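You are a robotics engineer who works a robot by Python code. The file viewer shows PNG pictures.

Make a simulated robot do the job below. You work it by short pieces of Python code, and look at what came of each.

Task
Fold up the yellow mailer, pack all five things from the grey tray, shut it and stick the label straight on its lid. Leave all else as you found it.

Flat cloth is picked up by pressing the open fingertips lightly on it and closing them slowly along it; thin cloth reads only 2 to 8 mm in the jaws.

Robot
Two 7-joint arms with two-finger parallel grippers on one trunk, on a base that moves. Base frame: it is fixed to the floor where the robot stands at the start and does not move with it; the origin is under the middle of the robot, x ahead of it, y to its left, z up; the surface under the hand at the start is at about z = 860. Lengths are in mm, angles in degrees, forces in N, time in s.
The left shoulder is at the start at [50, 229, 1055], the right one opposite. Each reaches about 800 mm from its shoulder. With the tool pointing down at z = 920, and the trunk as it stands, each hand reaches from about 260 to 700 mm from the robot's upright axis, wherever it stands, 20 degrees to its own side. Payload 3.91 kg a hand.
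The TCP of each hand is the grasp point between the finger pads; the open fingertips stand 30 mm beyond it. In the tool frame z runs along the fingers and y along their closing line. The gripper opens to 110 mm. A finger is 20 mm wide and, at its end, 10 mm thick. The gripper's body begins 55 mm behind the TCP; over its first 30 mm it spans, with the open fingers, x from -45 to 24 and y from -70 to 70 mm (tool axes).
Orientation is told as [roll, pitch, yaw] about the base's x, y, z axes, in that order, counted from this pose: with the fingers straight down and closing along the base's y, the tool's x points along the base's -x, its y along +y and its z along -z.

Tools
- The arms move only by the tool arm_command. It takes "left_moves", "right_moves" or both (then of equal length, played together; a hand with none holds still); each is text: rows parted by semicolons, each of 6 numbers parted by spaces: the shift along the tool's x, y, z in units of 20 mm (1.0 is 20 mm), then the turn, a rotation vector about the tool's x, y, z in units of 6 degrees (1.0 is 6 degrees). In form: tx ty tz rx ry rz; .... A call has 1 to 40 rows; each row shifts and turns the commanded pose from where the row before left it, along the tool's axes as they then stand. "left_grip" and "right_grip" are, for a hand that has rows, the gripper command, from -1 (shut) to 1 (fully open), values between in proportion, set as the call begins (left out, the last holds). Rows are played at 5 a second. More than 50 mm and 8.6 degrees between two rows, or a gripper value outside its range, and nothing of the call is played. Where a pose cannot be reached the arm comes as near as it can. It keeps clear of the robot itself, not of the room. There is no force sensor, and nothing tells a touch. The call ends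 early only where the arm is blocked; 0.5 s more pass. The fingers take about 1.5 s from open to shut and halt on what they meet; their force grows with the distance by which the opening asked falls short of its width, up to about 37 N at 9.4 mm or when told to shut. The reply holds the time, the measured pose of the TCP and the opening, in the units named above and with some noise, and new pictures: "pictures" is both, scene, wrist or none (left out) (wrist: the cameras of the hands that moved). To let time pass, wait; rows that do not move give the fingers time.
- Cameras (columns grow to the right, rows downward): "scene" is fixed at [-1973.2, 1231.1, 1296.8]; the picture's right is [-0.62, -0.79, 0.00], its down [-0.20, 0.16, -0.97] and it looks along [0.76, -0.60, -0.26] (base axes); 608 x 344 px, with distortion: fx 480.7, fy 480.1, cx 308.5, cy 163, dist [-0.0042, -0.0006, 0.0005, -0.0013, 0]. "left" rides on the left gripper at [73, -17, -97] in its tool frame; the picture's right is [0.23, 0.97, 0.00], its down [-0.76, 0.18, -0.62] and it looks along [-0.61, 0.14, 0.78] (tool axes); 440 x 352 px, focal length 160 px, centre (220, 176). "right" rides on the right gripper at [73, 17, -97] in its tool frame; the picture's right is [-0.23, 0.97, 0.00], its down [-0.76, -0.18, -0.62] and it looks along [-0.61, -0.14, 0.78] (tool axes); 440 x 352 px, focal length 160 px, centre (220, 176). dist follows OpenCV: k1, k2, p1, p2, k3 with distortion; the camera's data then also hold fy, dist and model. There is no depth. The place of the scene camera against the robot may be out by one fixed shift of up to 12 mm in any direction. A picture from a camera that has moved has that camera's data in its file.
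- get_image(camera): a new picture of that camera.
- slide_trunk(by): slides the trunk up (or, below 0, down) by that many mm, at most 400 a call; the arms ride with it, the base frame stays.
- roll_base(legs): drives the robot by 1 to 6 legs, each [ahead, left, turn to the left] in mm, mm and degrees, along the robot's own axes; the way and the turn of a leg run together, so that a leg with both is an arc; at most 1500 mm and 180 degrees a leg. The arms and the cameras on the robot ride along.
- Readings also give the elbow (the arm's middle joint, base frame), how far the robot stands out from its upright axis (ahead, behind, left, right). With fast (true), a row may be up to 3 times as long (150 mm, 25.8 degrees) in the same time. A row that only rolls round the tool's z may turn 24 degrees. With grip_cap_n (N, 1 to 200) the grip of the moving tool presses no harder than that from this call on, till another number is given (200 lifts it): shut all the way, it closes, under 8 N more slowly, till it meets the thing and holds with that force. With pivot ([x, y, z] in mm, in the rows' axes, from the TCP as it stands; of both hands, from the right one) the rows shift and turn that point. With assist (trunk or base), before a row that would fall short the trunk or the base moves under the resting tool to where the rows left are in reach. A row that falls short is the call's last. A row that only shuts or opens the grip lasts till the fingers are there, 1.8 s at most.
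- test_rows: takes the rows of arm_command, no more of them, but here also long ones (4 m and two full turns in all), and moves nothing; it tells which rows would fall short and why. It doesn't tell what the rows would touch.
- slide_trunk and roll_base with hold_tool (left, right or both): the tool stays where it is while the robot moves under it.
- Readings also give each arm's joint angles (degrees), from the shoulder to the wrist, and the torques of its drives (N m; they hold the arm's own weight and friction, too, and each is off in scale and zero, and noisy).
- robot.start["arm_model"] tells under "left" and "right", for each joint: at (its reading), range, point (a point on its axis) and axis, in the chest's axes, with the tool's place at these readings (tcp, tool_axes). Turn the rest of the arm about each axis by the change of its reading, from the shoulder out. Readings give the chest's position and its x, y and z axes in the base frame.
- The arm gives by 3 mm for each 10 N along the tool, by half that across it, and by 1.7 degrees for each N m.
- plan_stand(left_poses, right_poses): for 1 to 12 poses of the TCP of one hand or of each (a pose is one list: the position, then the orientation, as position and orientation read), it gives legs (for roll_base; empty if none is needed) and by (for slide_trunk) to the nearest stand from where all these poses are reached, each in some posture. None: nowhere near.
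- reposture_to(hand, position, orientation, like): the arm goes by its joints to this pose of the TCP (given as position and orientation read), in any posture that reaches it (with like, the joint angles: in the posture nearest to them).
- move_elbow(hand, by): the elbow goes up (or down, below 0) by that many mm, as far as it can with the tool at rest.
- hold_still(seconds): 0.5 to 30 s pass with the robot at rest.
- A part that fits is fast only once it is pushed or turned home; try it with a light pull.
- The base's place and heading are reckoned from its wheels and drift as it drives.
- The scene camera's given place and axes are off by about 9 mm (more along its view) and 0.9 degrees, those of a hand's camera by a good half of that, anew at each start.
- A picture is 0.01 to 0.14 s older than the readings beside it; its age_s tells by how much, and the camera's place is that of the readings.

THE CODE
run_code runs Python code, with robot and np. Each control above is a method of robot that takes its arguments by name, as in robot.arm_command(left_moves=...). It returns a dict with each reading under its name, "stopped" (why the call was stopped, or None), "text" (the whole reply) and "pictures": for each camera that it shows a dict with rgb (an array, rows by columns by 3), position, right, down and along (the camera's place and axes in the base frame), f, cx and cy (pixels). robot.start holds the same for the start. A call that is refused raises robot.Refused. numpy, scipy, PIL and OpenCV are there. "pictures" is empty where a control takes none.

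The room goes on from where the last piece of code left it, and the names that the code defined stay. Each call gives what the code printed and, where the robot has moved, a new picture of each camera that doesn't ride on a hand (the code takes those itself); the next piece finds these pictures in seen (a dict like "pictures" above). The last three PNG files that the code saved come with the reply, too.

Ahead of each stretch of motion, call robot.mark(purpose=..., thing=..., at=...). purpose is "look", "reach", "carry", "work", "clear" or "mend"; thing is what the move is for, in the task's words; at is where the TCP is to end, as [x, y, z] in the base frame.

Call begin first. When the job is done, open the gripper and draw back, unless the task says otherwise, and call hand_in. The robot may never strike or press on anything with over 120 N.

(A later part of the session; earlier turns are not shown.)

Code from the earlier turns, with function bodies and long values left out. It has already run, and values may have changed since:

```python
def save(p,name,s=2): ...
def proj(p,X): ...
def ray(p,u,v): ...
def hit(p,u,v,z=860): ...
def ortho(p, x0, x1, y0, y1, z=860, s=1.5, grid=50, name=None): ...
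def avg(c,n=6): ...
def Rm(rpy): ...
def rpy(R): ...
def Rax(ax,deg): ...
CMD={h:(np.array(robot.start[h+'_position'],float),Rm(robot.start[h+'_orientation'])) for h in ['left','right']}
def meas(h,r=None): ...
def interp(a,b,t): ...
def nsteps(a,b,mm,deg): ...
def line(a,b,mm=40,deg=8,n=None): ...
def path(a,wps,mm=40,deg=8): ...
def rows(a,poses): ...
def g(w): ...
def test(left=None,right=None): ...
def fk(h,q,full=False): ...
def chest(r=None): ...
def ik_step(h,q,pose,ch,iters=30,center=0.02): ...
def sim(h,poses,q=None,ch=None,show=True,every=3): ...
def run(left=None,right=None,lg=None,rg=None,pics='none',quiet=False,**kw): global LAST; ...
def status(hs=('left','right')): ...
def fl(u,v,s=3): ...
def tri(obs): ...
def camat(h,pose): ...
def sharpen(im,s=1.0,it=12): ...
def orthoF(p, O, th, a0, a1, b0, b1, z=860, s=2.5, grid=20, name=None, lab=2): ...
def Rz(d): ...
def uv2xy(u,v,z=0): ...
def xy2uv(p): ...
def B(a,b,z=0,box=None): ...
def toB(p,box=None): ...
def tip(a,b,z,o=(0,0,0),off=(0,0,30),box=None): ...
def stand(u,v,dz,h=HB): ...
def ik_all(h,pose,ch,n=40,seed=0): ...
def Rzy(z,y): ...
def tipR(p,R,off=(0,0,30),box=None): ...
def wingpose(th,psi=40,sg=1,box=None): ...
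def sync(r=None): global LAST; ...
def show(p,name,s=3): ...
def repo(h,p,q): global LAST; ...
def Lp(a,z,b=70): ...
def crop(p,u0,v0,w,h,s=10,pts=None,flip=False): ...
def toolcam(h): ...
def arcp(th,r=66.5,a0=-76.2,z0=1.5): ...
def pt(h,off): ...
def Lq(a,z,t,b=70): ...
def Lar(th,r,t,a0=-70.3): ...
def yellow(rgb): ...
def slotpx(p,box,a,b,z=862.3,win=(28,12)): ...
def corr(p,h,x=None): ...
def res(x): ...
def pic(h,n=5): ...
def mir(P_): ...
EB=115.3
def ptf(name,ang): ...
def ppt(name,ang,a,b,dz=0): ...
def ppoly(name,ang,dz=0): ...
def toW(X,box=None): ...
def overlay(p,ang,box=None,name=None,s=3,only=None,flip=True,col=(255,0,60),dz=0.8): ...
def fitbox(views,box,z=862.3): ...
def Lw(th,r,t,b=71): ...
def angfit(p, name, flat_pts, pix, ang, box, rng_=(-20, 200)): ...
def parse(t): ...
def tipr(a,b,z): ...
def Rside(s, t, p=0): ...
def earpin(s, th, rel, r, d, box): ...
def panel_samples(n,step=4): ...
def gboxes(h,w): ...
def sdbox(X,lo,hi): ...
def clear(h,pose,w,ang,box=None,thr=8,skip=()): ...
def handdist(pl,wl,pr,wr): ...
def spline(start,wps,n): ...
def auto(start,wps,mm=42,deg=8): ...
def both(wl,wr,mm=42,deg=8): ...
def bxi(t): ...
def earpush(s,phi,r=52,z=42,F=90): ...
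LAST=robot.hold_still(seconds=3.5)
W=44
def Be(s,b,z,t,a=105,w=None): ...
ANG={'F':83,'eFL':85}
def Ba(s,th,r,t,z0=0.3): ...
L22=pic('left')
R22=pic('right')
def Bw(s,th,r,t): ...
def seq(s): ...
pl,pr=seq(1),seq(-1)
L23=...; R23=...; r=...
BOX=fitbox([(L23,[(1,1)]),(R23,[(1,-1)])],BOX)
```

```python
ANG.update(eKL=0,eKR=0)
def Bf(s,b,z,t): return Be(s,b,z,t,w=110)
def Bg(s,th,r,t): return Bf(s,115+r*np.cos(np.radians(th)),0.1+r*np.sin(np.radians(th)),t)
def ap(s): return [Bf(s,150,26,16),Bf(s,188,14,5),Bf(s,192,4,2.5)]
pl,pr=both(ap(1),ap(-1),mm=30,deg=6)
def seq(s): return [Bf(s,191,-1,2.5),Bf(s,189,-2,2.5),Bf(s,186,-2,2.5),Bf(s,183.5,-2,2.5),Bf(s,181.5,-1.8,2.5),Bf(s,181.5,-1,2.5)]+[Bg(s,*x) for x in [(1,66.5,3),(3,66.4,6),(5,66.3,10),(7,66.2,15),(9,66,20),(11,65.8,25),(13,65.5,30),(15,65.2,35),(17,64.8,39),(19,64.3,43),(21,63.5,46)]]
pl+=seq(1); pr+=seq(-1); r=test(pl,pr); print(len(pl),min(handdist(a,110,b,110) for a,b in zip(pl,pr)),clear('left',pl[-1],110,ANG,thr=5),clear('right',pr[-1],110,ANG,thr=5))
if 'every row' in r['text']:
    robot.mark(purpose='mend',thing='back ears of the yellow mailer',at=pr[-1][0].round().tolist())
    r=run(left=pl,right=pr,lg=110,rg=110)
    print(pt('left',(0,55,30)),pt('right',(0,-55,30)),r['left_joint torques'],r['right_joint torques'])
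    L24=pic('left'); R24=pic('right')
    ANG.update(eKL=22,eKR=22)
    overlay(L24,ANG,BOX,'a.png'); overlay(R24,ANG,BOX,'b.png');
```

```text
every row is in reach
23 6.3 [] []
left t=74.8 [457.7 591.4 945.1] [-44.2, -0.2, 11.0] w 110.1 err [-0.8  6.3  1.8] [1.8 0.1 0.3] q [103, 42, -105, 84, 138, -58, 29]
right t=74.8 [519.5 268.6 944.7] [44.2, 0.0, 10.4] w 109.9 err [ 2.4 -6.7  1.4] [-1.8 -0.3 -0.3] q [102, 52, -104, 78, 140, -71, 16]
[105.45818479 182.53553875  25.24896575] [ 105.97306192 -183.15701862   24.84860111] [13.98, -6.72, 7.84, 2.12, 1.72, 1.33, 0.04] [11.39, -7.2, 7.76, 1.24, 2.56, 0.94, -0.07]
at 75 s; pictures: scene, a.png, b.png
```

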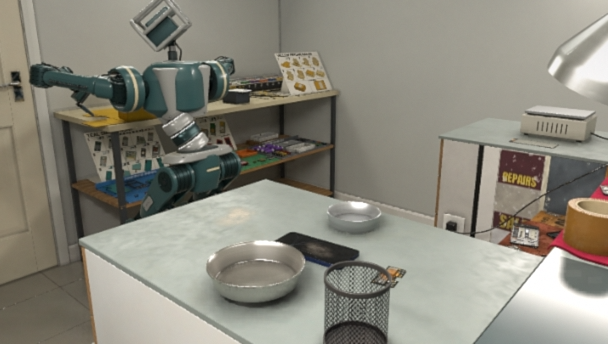

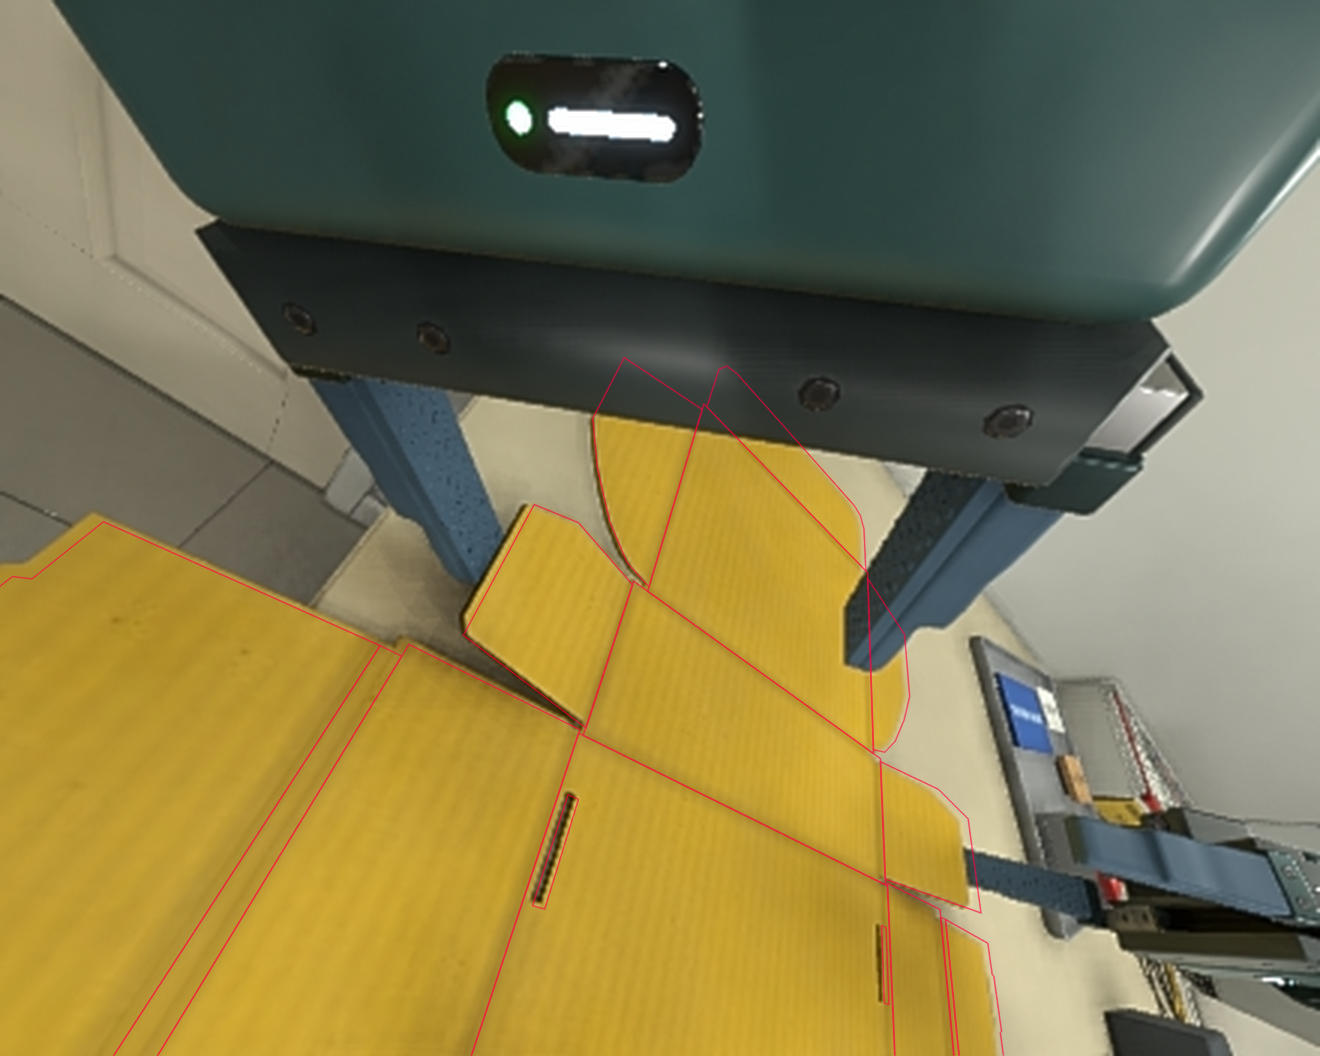

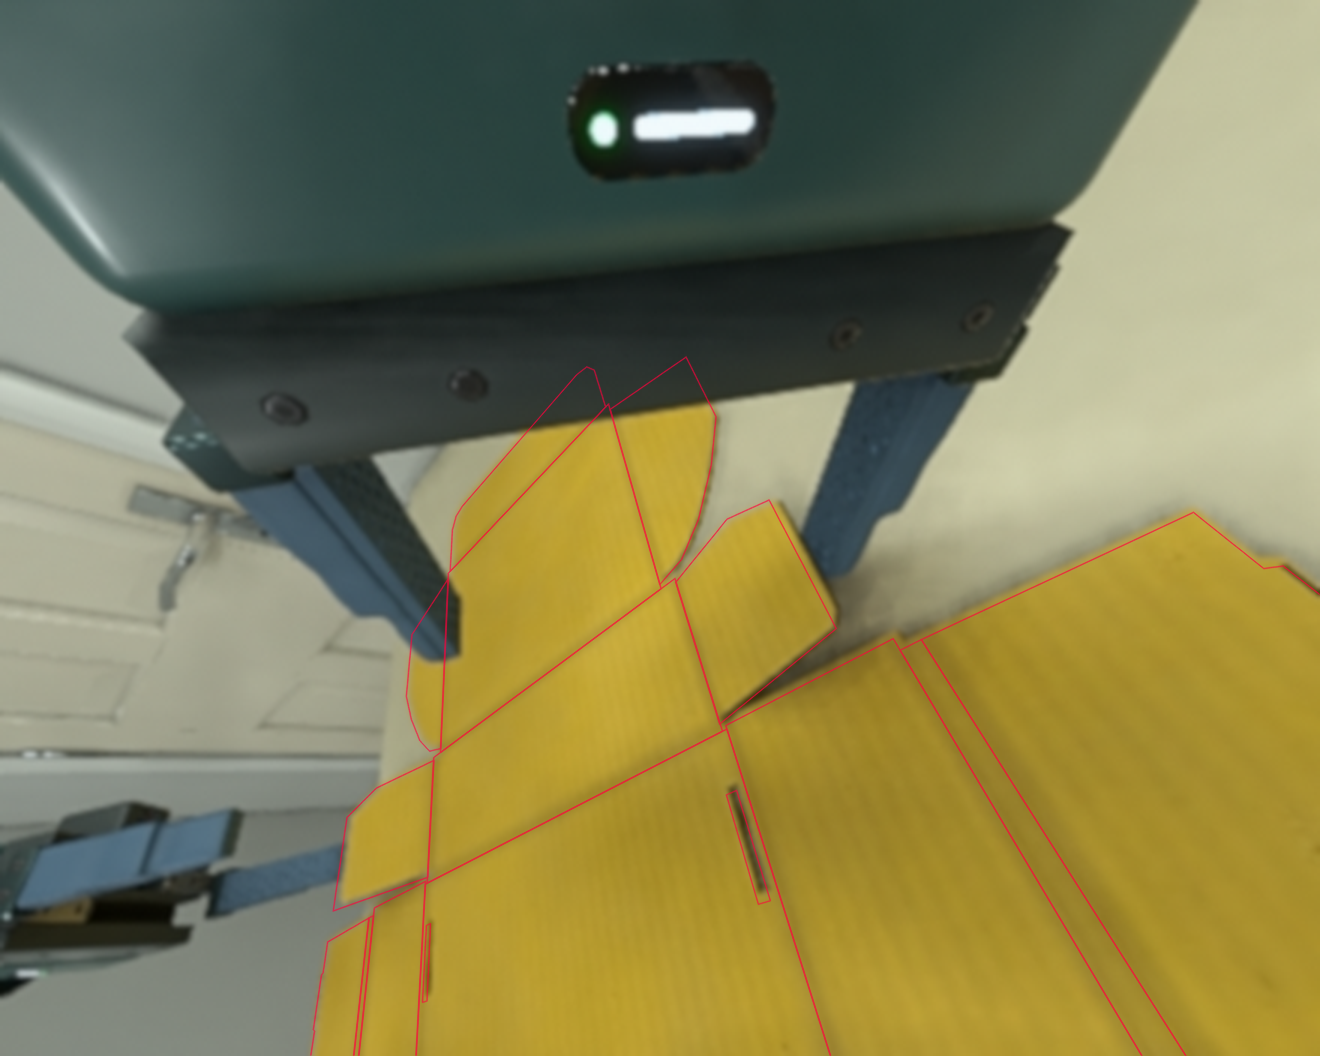

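```python
def Bh(s,th,r,t,w): return Be(s,115+r*np.cos(np.radians(th)),1.4+r*np.sin(np.radians(th)),t,w=w)
def rep():
    for h,s in (('left',1),('right',-1)):
        p=pt(h,(0,s*LAST[h+'_width']/2,30)); print(h,p.round(1),'r %.1f th %.1f'%(np.hypot(s*p[1]-115,p[2]-1.4),np.degrees(np.arctan2(p[2]-1.4,s*p[1]-115))),LAST[h+'_joint torques'])
robot.mark(purpose='work',thing='back ears of the yellow mailer',at=Bh(-1,30.5,65.5,45,110)[0].round().tolist())
def seq(s): return [Bh(s,*x,110) for x in [(23,64,46),(27,65,45.5),(30.5,65.5,45)]]
r=run(left=seq(1),right=seq(-1)); rep()
if min(np.linalg.norm(meas(h)[0]-CMD[h][0]) for h in CMD)>2:
    r=run(left=[CMD['left']]*3,right=[CMD['right']]*3,lg=44,rg=44); rep()
L25=pic('left'); R25=pic('right')
ANG.update(eKL=58,eKR=58)
overlay(L25,ANG,BOX,'a.png'); overlay(R25,ANG,BOX,'b.png');
```

```text
left t=75.7 [459.5 585.5 957.3] [-43.4, -0.1, 11.0] w 110.1 err [0.2 4.2 2.6] [1.6 0.2 0.3] q [104, 40, -105, 84, 138, -59, 31]
right t=75.7 [517.1 274.5 956.1] [43.7, -0.1, 10.6] w 109.9 err [ 0.7 -4.6  1.4] [-1.3 -0.3 -0.1] q [104, 52, -104, 78, 140, -72, 18]
left [106.  177.3  37.7] r 72.1 th 30.2 [13.32, -5.35, 7.47, 2.19, 1.43, 0.92, 0.0]
right [ 104.9 -177.4   36.4] r 71.6 th 29.3 [11.21, -6.01, 7.06, 0.63, 1.99, 0.53, -0.06]
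left t=77.3 [458.3 587.5 960.1] [-44.7, -0.2, 10.6] w 43.5 err [-1.   6.2  5.4] [ 0.3 -0.1 -0.1] q [104, 41, -104, 84, 138, -59, 30]
right t=77.3 [516.9 276.3 959.7] [44.8, -0.3, 10.6] w 43.8 err [ 0.5 -2.8  5. ] [-0.1 -0.3 -0.1] q [103, 52, -103, 78, 141, -71, 18]
left [105.3 154.4  63.5] r 73.5 th 57.6 [10.07, -4.36, 5.04, 1.55, 0.49, 0.17, -0.01]
right [ 105.2 -151.    63. ] r 71.3 th 59.7 [8.36, -4.02, 4.24, 0.87, 0.59, 0.01, -0.04]
at 77 s; pictures: scene, a.png, b.png
```

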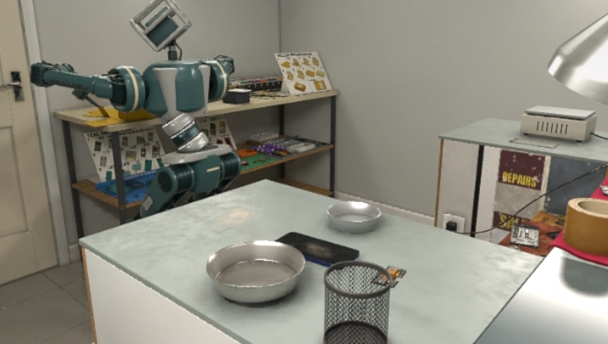

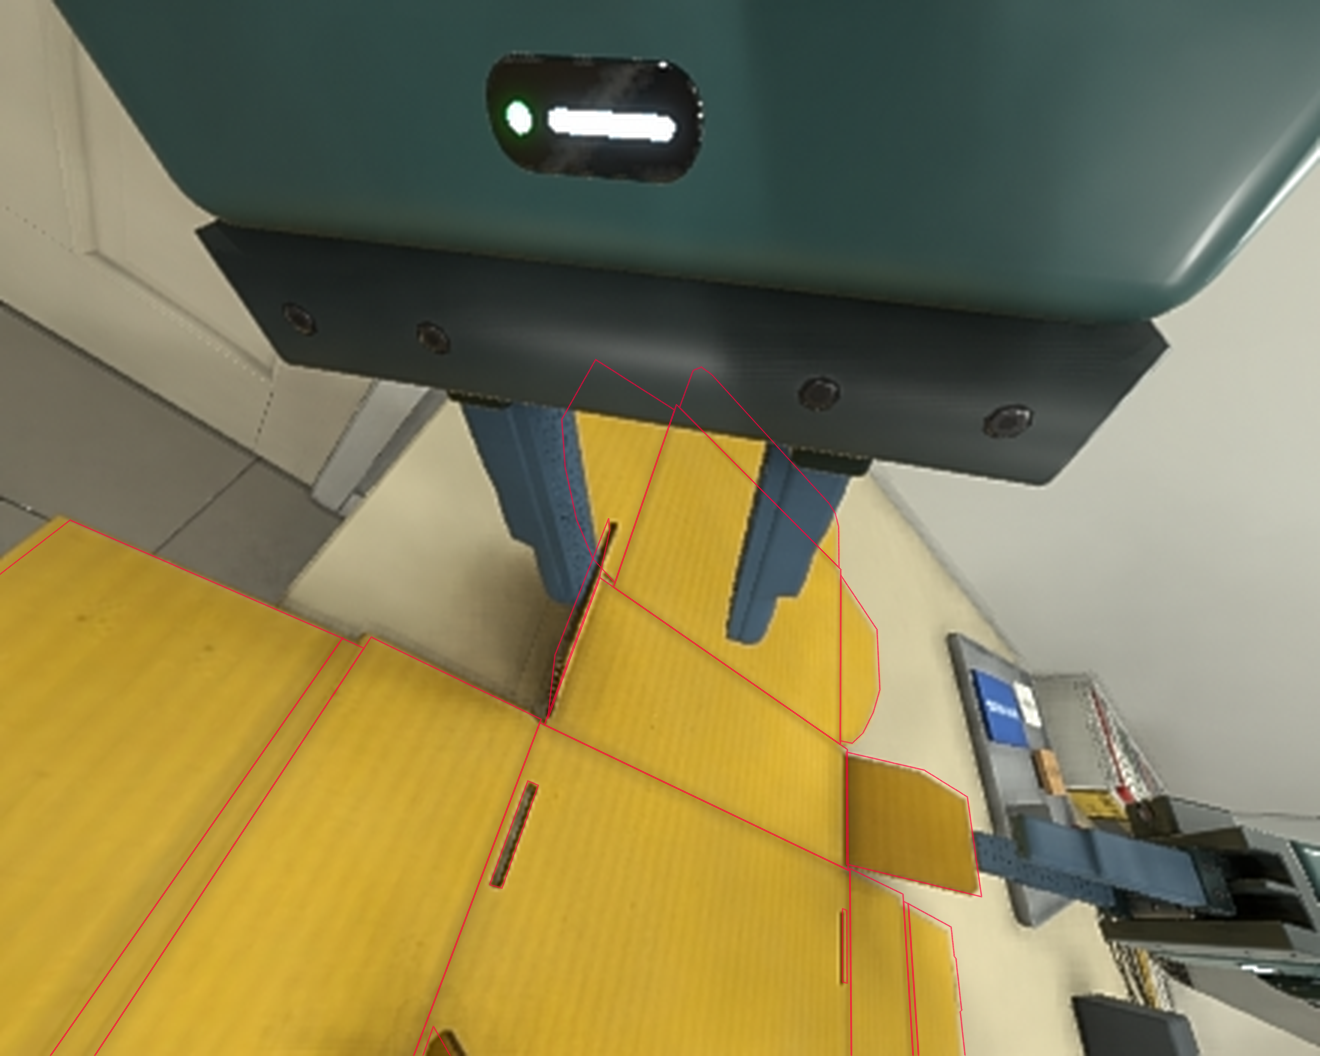

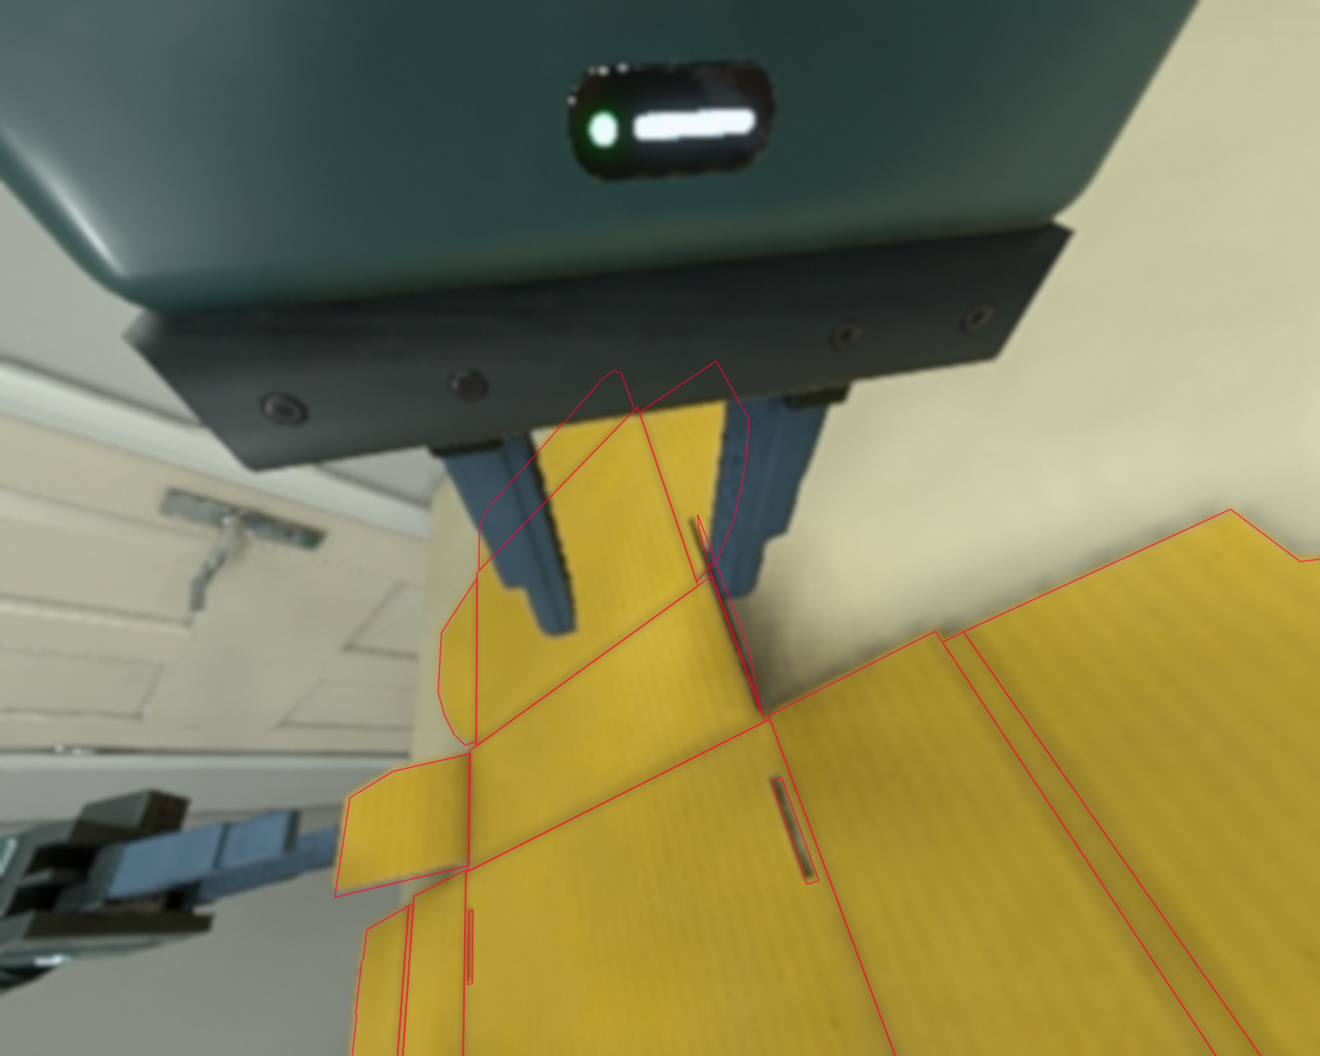

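```python
def seq(s): return [Bh(s,*x,44) for x in [(66,65.5,45),(76,65.5,45),(87,65.5,45),(98,65,45),(108,64.5,45),(116,64,45)]]
test(seq(1),seq(-1))
robot.mark(purpose='work',thing='back ears of the yellow mailer',at=seq(-1)[-1][0].round().tolist())
r=run(left=seq(1),right=seq(-1)); rep()
L26=pic('left'); R26=pic('right')
ANG.update(eKL=116,eKR=116)
overlay(L26,ANG,BOX,'a.png'); overlay(R26,ANG,BOX,'b.png');
```

```text
every row is in reach
left t=78.9 [470.9 522.  955. ] [-45.1, 0.0, 10.4] w 43.8 err [ 0.3  0.8 -0.7] [-0.1 -0.  -0.3] q [103, 32, -104, 82, 138, -54, 35]
right t=78.9 [504.3 336.5 956.7] [45.0, 0.1, 10.6] w 43.8 err [-0.8 -2.7  1. ] [-0.   0.1 -0.1] q [104, 47, -105, 82, 141, -64, 23]
left [105.4  87.6  58.3] r 63.2 th 115.7 [15.46, -1.61, 7.33, -1.71, 0.46, 0.4, 0.02]
right [103.7 -89.4  60. ] r 64.0 th 113.6 [13.38, -1.1, 6.84, -1.06, 0.67, 0.28, -0.01]
at 79 s; pictures: scene, a.png, b.png
```

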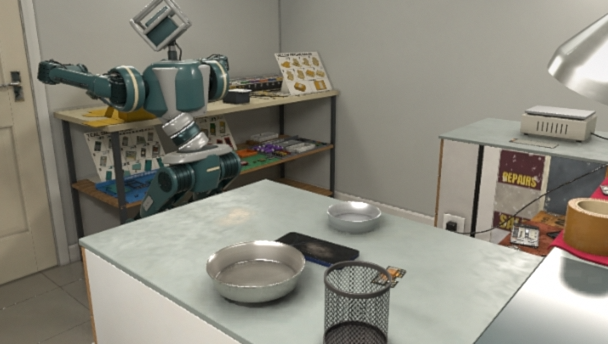

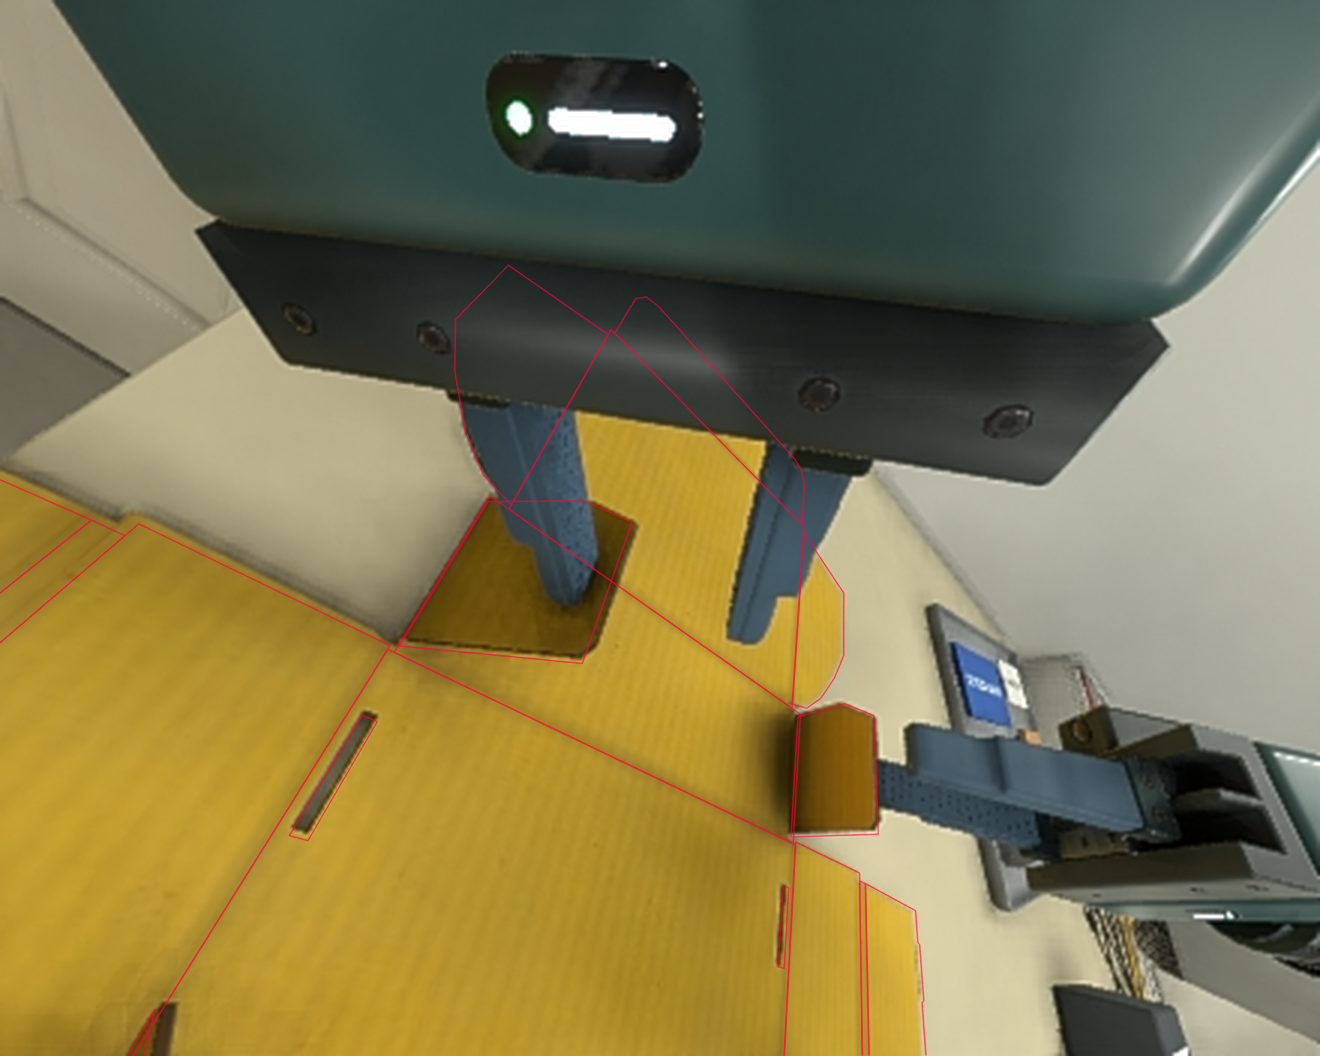

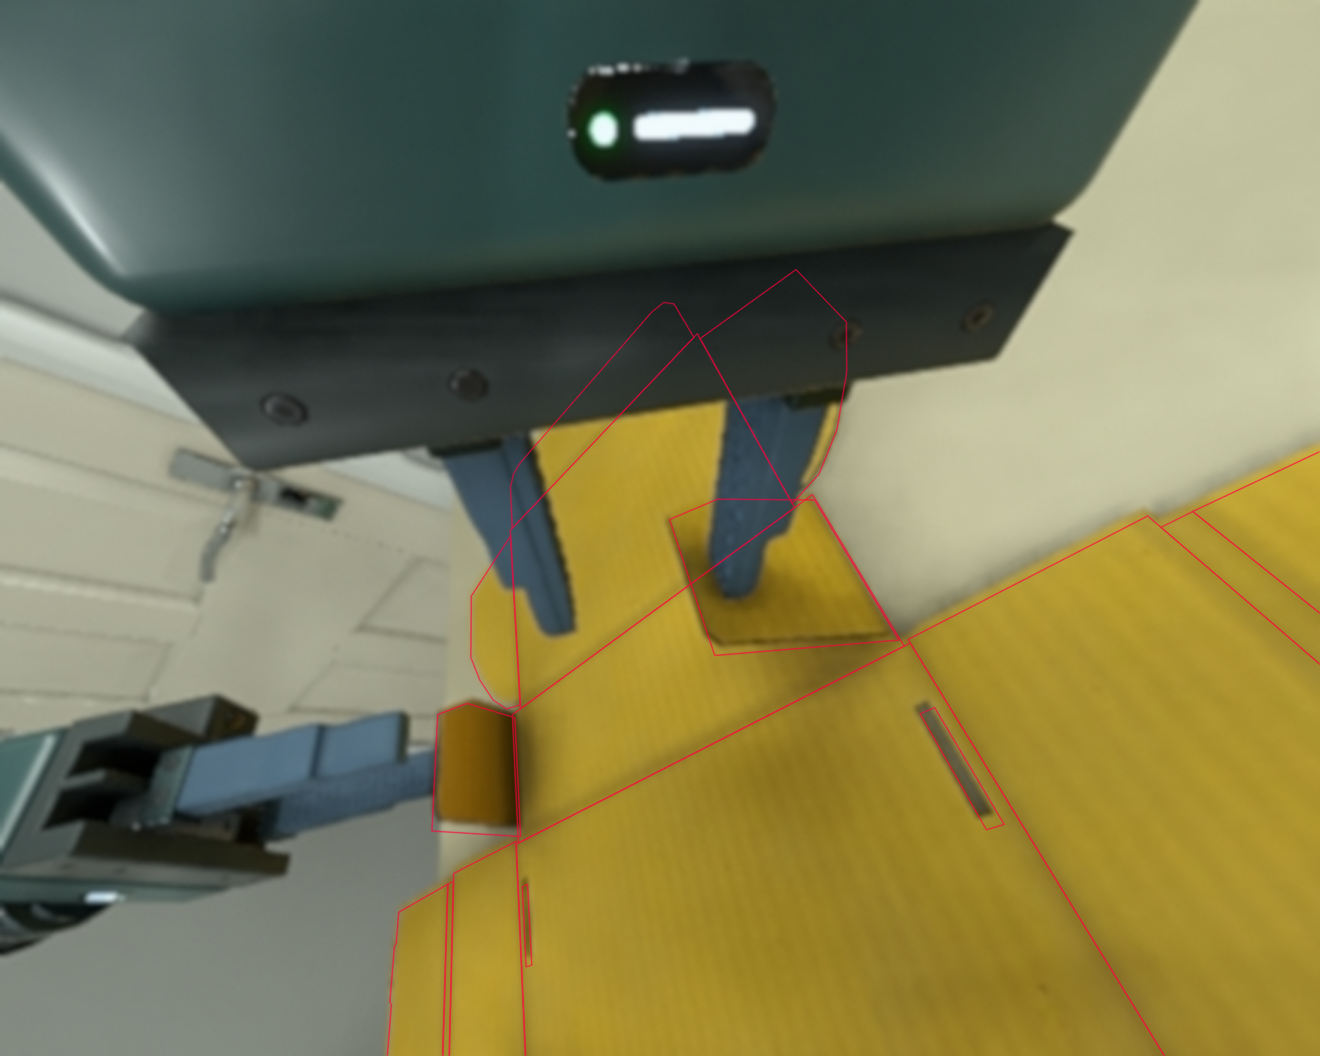

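```python
def seq(s): return [Bw(s,*x) for x in [(126,63,41),(137,62,35),(146,61,30),(150,61,29)]]
pl,pr=seq(1),seq(-1); r=test(pl,pr); print([handdist(a,W,b,W) for a,b in zip(pl,pr)])
robot.mark(purpose='work',thing='back ears of the yellow mailer',at=pr[-1][0].round().tolist())
r=run(left=pl,right=pr); rep()
L27=pic('left'); R27=pic('right')
ANG.update(eKL=151,eKR=151)
overlay(L27,ANG,BOX,'a.png'); overlay(R27,ANG,BOX,'b.png');
```

```text
every row is in reach
[77.3, 53.4, 37.5, 31.9]
left t=80.1 [477.8 488.5 932. ] [-28.9, -0.1, 10.7] w 43.9 err [0.8 0.9 1.9] [ 0.1 -0.1 -0. ] q [108, 20, -111, 78, 130, -58, 46]
right t=80.1 [497.6 370.8 930.2] [29.0, 0.0, 10.7] w 43.7 err [-1.1 -1.9  0.1] [ 0.  0. -0.] q [109, 37, -111, 84, 129, -64, 36]
left [106.   63.9  35.1] r 61.2 th 146.6 [15.78, -0.39, 6.95, -1.96, 0.49, 0.22, -0.02]
right [103.5 -64.7  33.4] r 59.6 th 147.6 [13.53, -0.72, 6.55, -1.92, 0.42, 0.21, -0.06]
at 80 s; pictures: scene, a.png, b.png
```

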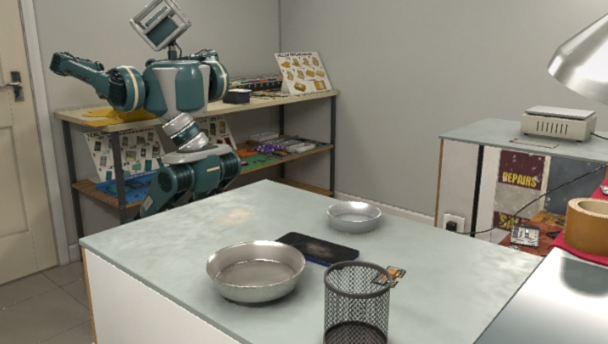

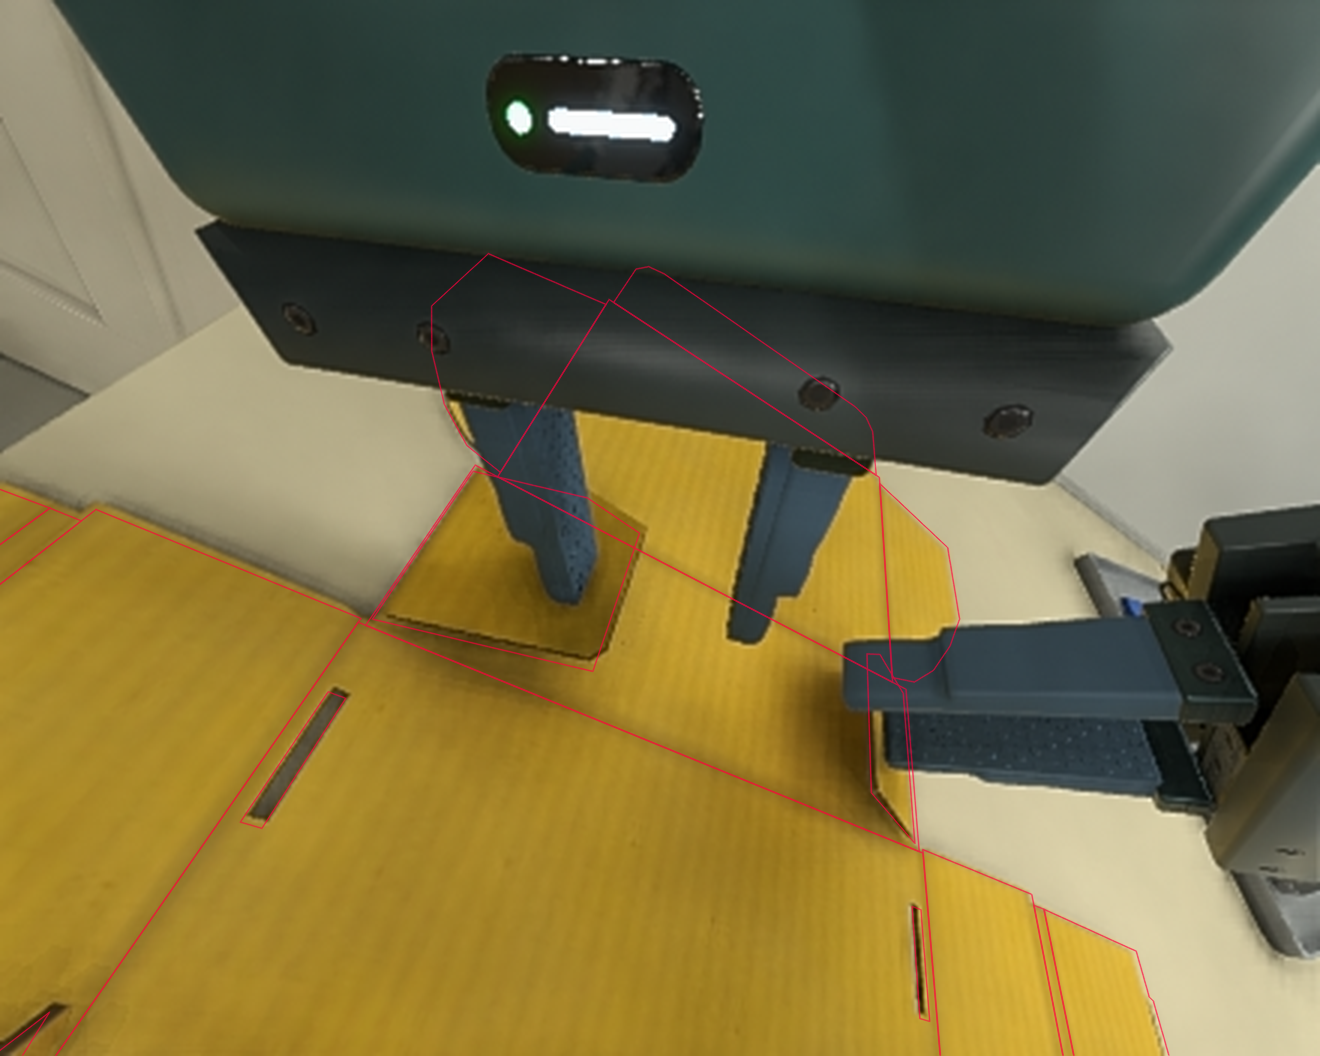

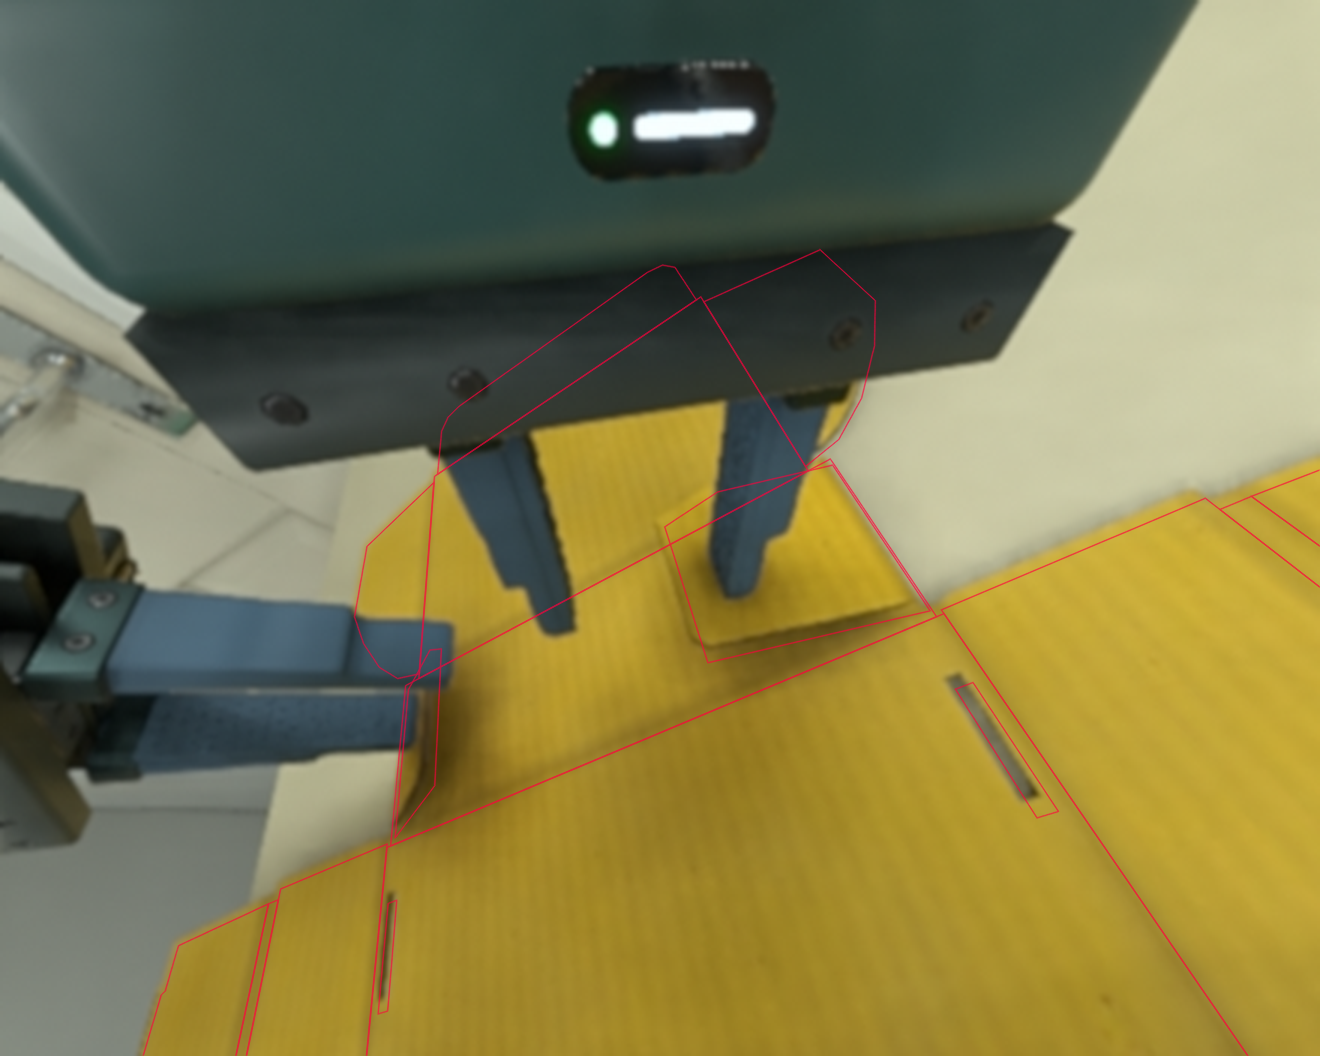

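```python
LAST=robot.hold_still(seconds=3)
BOX=dict(O=B(2,0,0),th=BOX['th'])
def shiftb(p,db): return (p[0]+Rz(BOX['th'])@np.array([0,db,0.]),p[1])
PL0=shiftb(earpin(1,0,75,30,33,BOX),2); PR50=shiftb(earpin(-1,50,25,5,34,BOX),-2)
def seq(s): return [Bw(s,*x) for x in [(138,61,25),(120,61,18),(102,61,11),(86,61,5)]]
pl=seq(1); pr=seq(-1)
pl+=spline(pl[-1],[PL0],4); pr+=spline(pr[-1],[PR50],4)
ANG.update(eKL=86,eKR=86)
r=test(pl,pr); print([clear('left',a,W,ANG,thr=4) for a in pl[3:]],[clear('right',a,W,ANG,thr=4) for a in pr[3:]])
print([clear('right',PR50,W,{**ANG,'K':k},thr=10) for k in (10,20,30,40,50)])
print([clear('left',earpin(1,k,75,30,33,BOX),3,{**ANG,'K':k},thr=15,skip=('eKL',)) for k in (0,25,50)])
robot.mark(purpose='reach',thing='back ears of the yellow mailer',at=PL0[0].round().tolist())
r=run(left=pl,right=pr)
L28=pic('left'); R28=pic('right')
overlay(L28,ANG,BOX,'a.png'); overlay(R28,ANG,BOX,'b.png');
```

```text
every row is in reach
[[('eKL', 'f+0', 1.5)], [], [], [], []] [[('eKR', 'f-0', 1.4)], [], [], [], []]
[[], [], [], [], []]
[[], [], []]
left t=85.1 [476.4 547.6 923.8] [0.0, 14.7, 10.9] w 43.8 err [-0.4  0.1  0.3] [ 0.1 -0.3  0.2] q [108, 4, -119, 51, 131, -93, 40]
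right t=85.1 [466.  309.8 915.2] [0.1, 14.9, 10.9] w 43.8 err [-2.5  2.7 -1. ] [ 0.1 -0.1  0.2] q [115, 28, -122, 81, 126, -87, 41]
at 85 s; pictures: scene, a.png, b.png
```

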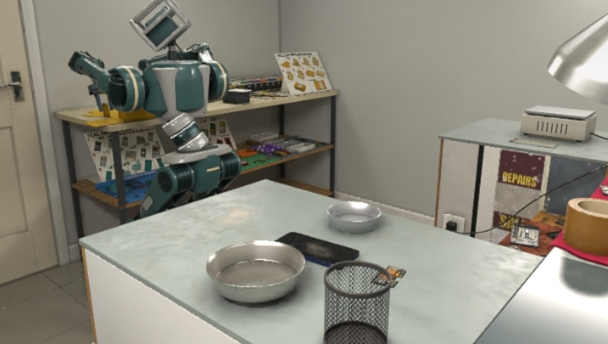

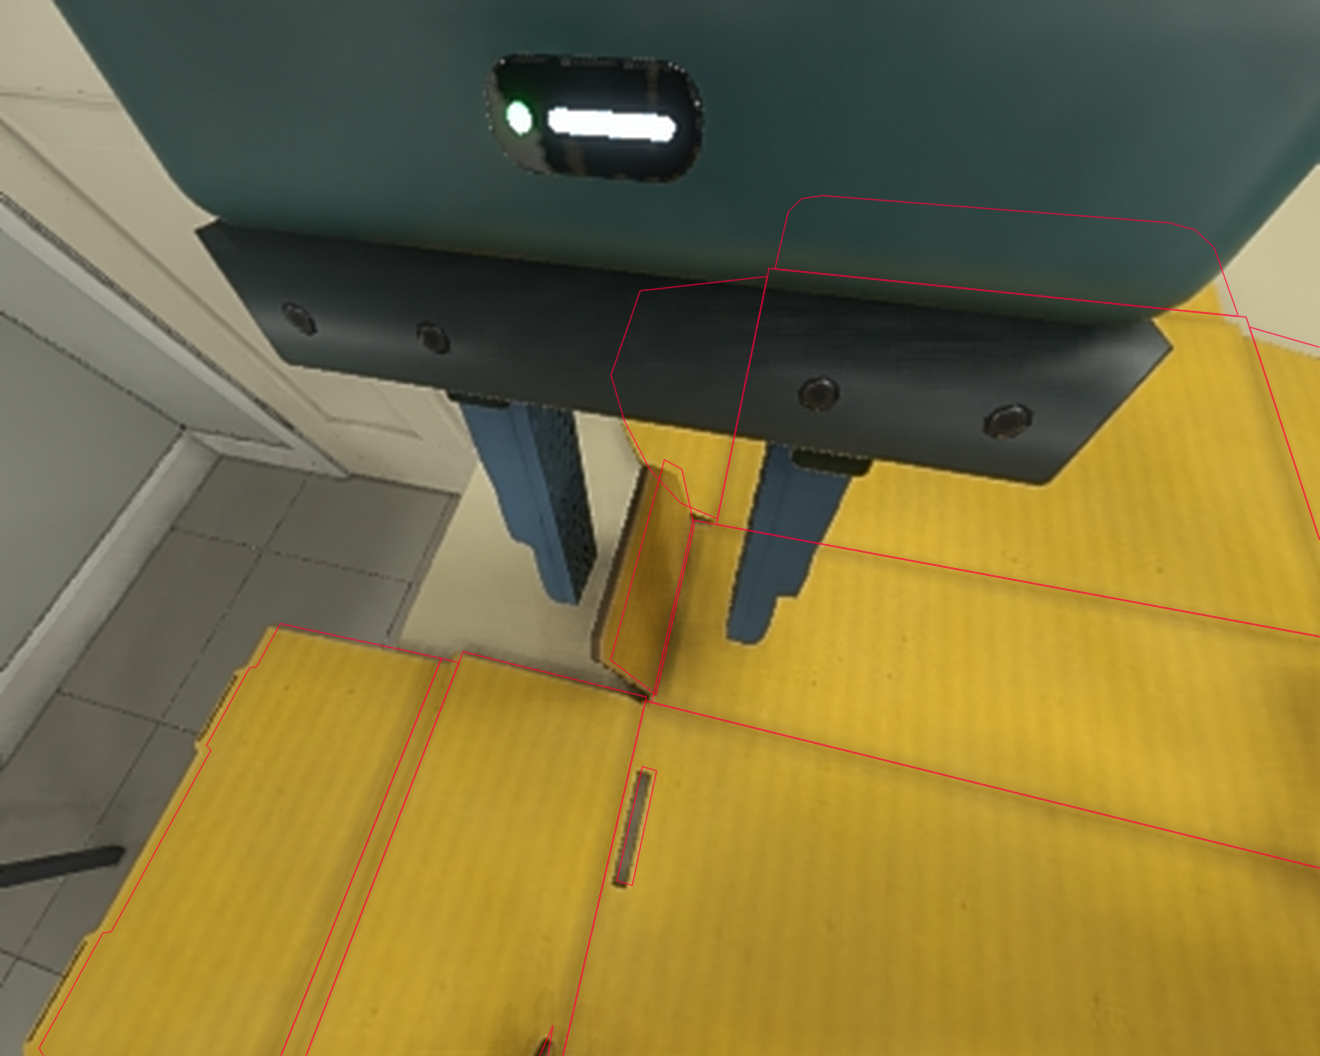

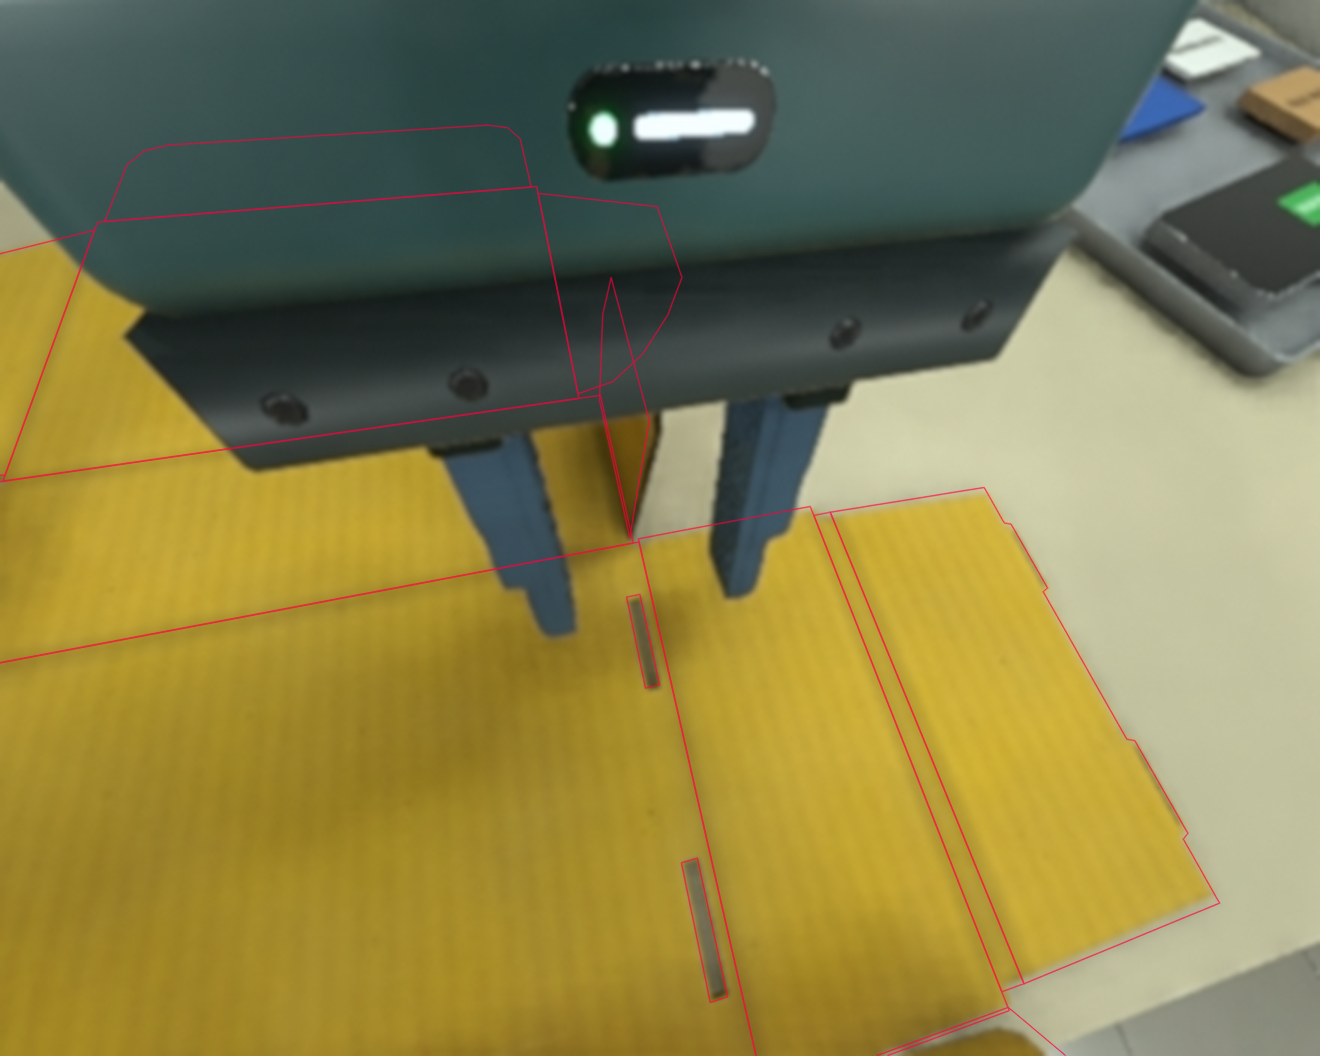

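```python
BOX=fitbox([(L28,[(1,1)]),(R28,[(1,-1),(-1,-1)])],BOX)
print(angfit(L28,'eKL',[(82,186),(130,186)],[fl(635,490),fl(599,630)],{},BOX,(60,110)))
print(angfit(R28,'eKR',[(82,-186),(130,-186)],[fl(658,420)],{},BOX,(60,110)))
def now(h,p):
    q=dict(p); Rc=np.array([p['right'],p['down'],p['along']]).T
    t=corr(toolcam(h),h); Rt=np.array([t['right'],t['down'],t['along']]).T
    R=Rc@np.linalg.inv(Rt); return (p['position']-R@t['position'],R)
for h,p in (('left',L28),('right',R28)):
    m=now(h,p); print(h,toB(m[0]+m[1]@[0,0,30]).round(1),pt(h,(0,0,30)).round(1))
```

```text
1 1 [39.1, 112.5, 31.5, 4.75]
1 -1 [39.7, -111.6, 31.0, 5.75]
-1 -1 [-40.5, -111.6, 30.5, 4.0]
fit [385.8 411.   11. ] [-1.  -0.4  0.8  0.4  0.3 -0.3]
(np.float64(83.5), np.float64(0.5))
(np.float64(84.0), np.float64(3.1))
left [106.7 117.   36.1] [107.5 116.8  34.8]
right [  51.  -114.3   26.6] [  51.6 -114.6   26.2]
at 85 s; pictures: none, as the robot has not moved
```

```python
ANG.update(eKL=90,eKR=84)
robot.mark(purpose='work',thing='back wall of the yellow mailer',at=earpin(1,50,75,30,33,BOX)[0].round().tolist())
r=run(left=[shiftb(earpin(1,0,75,30,33,BOX),0.8)]*3,lg=0)
pl=[shiftb(earpin(1,k,75,30,33,BOX),0.8) for k in (4,11,19,27,35,42,47,50)]
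test(pl)
r=run(left=pl,right=[shiftb(earpin(-1,50,25,5,34,BOX),-1.5)]); print(r['left_joint torques'])
L29=pic('left'); R29=pic('right')
ANG.update(K=50)
overlay(L29,ANG,BOX,'a.png'); overlay(R29,ANG,BOX,'b.png');
```

```text
left t=85.8 [475.1 546.8 923.6] [0.1, 14.8, 10.9] w 2.8 err [-0.3  0.   0.1] [ 0.1 -0.2 -0.2] q [108, 5, -119, 52, 131, -93, 40]
every row is in reach
left t=87.8 [414.4 534.6 930.8] [0.0, -34.9, 11.1] w 1.9 err [-1.2 -0.5  0.5] [-0.   0.1  0.1] q [131, 16, -128, 114, 79, -56, 100]
right t=87.8 [465.5 311.1 917.1] [0.1, 14.8, 10.9] w 43.8 err [-2.7  3.   0.9] [ 0.1 -0.2 -0.2] q [115, 28, -122, 80, 126, -87, 41]
[11.91, 0.11, 5.05, -3.89, -0.3, -0.14, -0.06]
at 88 s; pictures: scene, a.png, b.png
```

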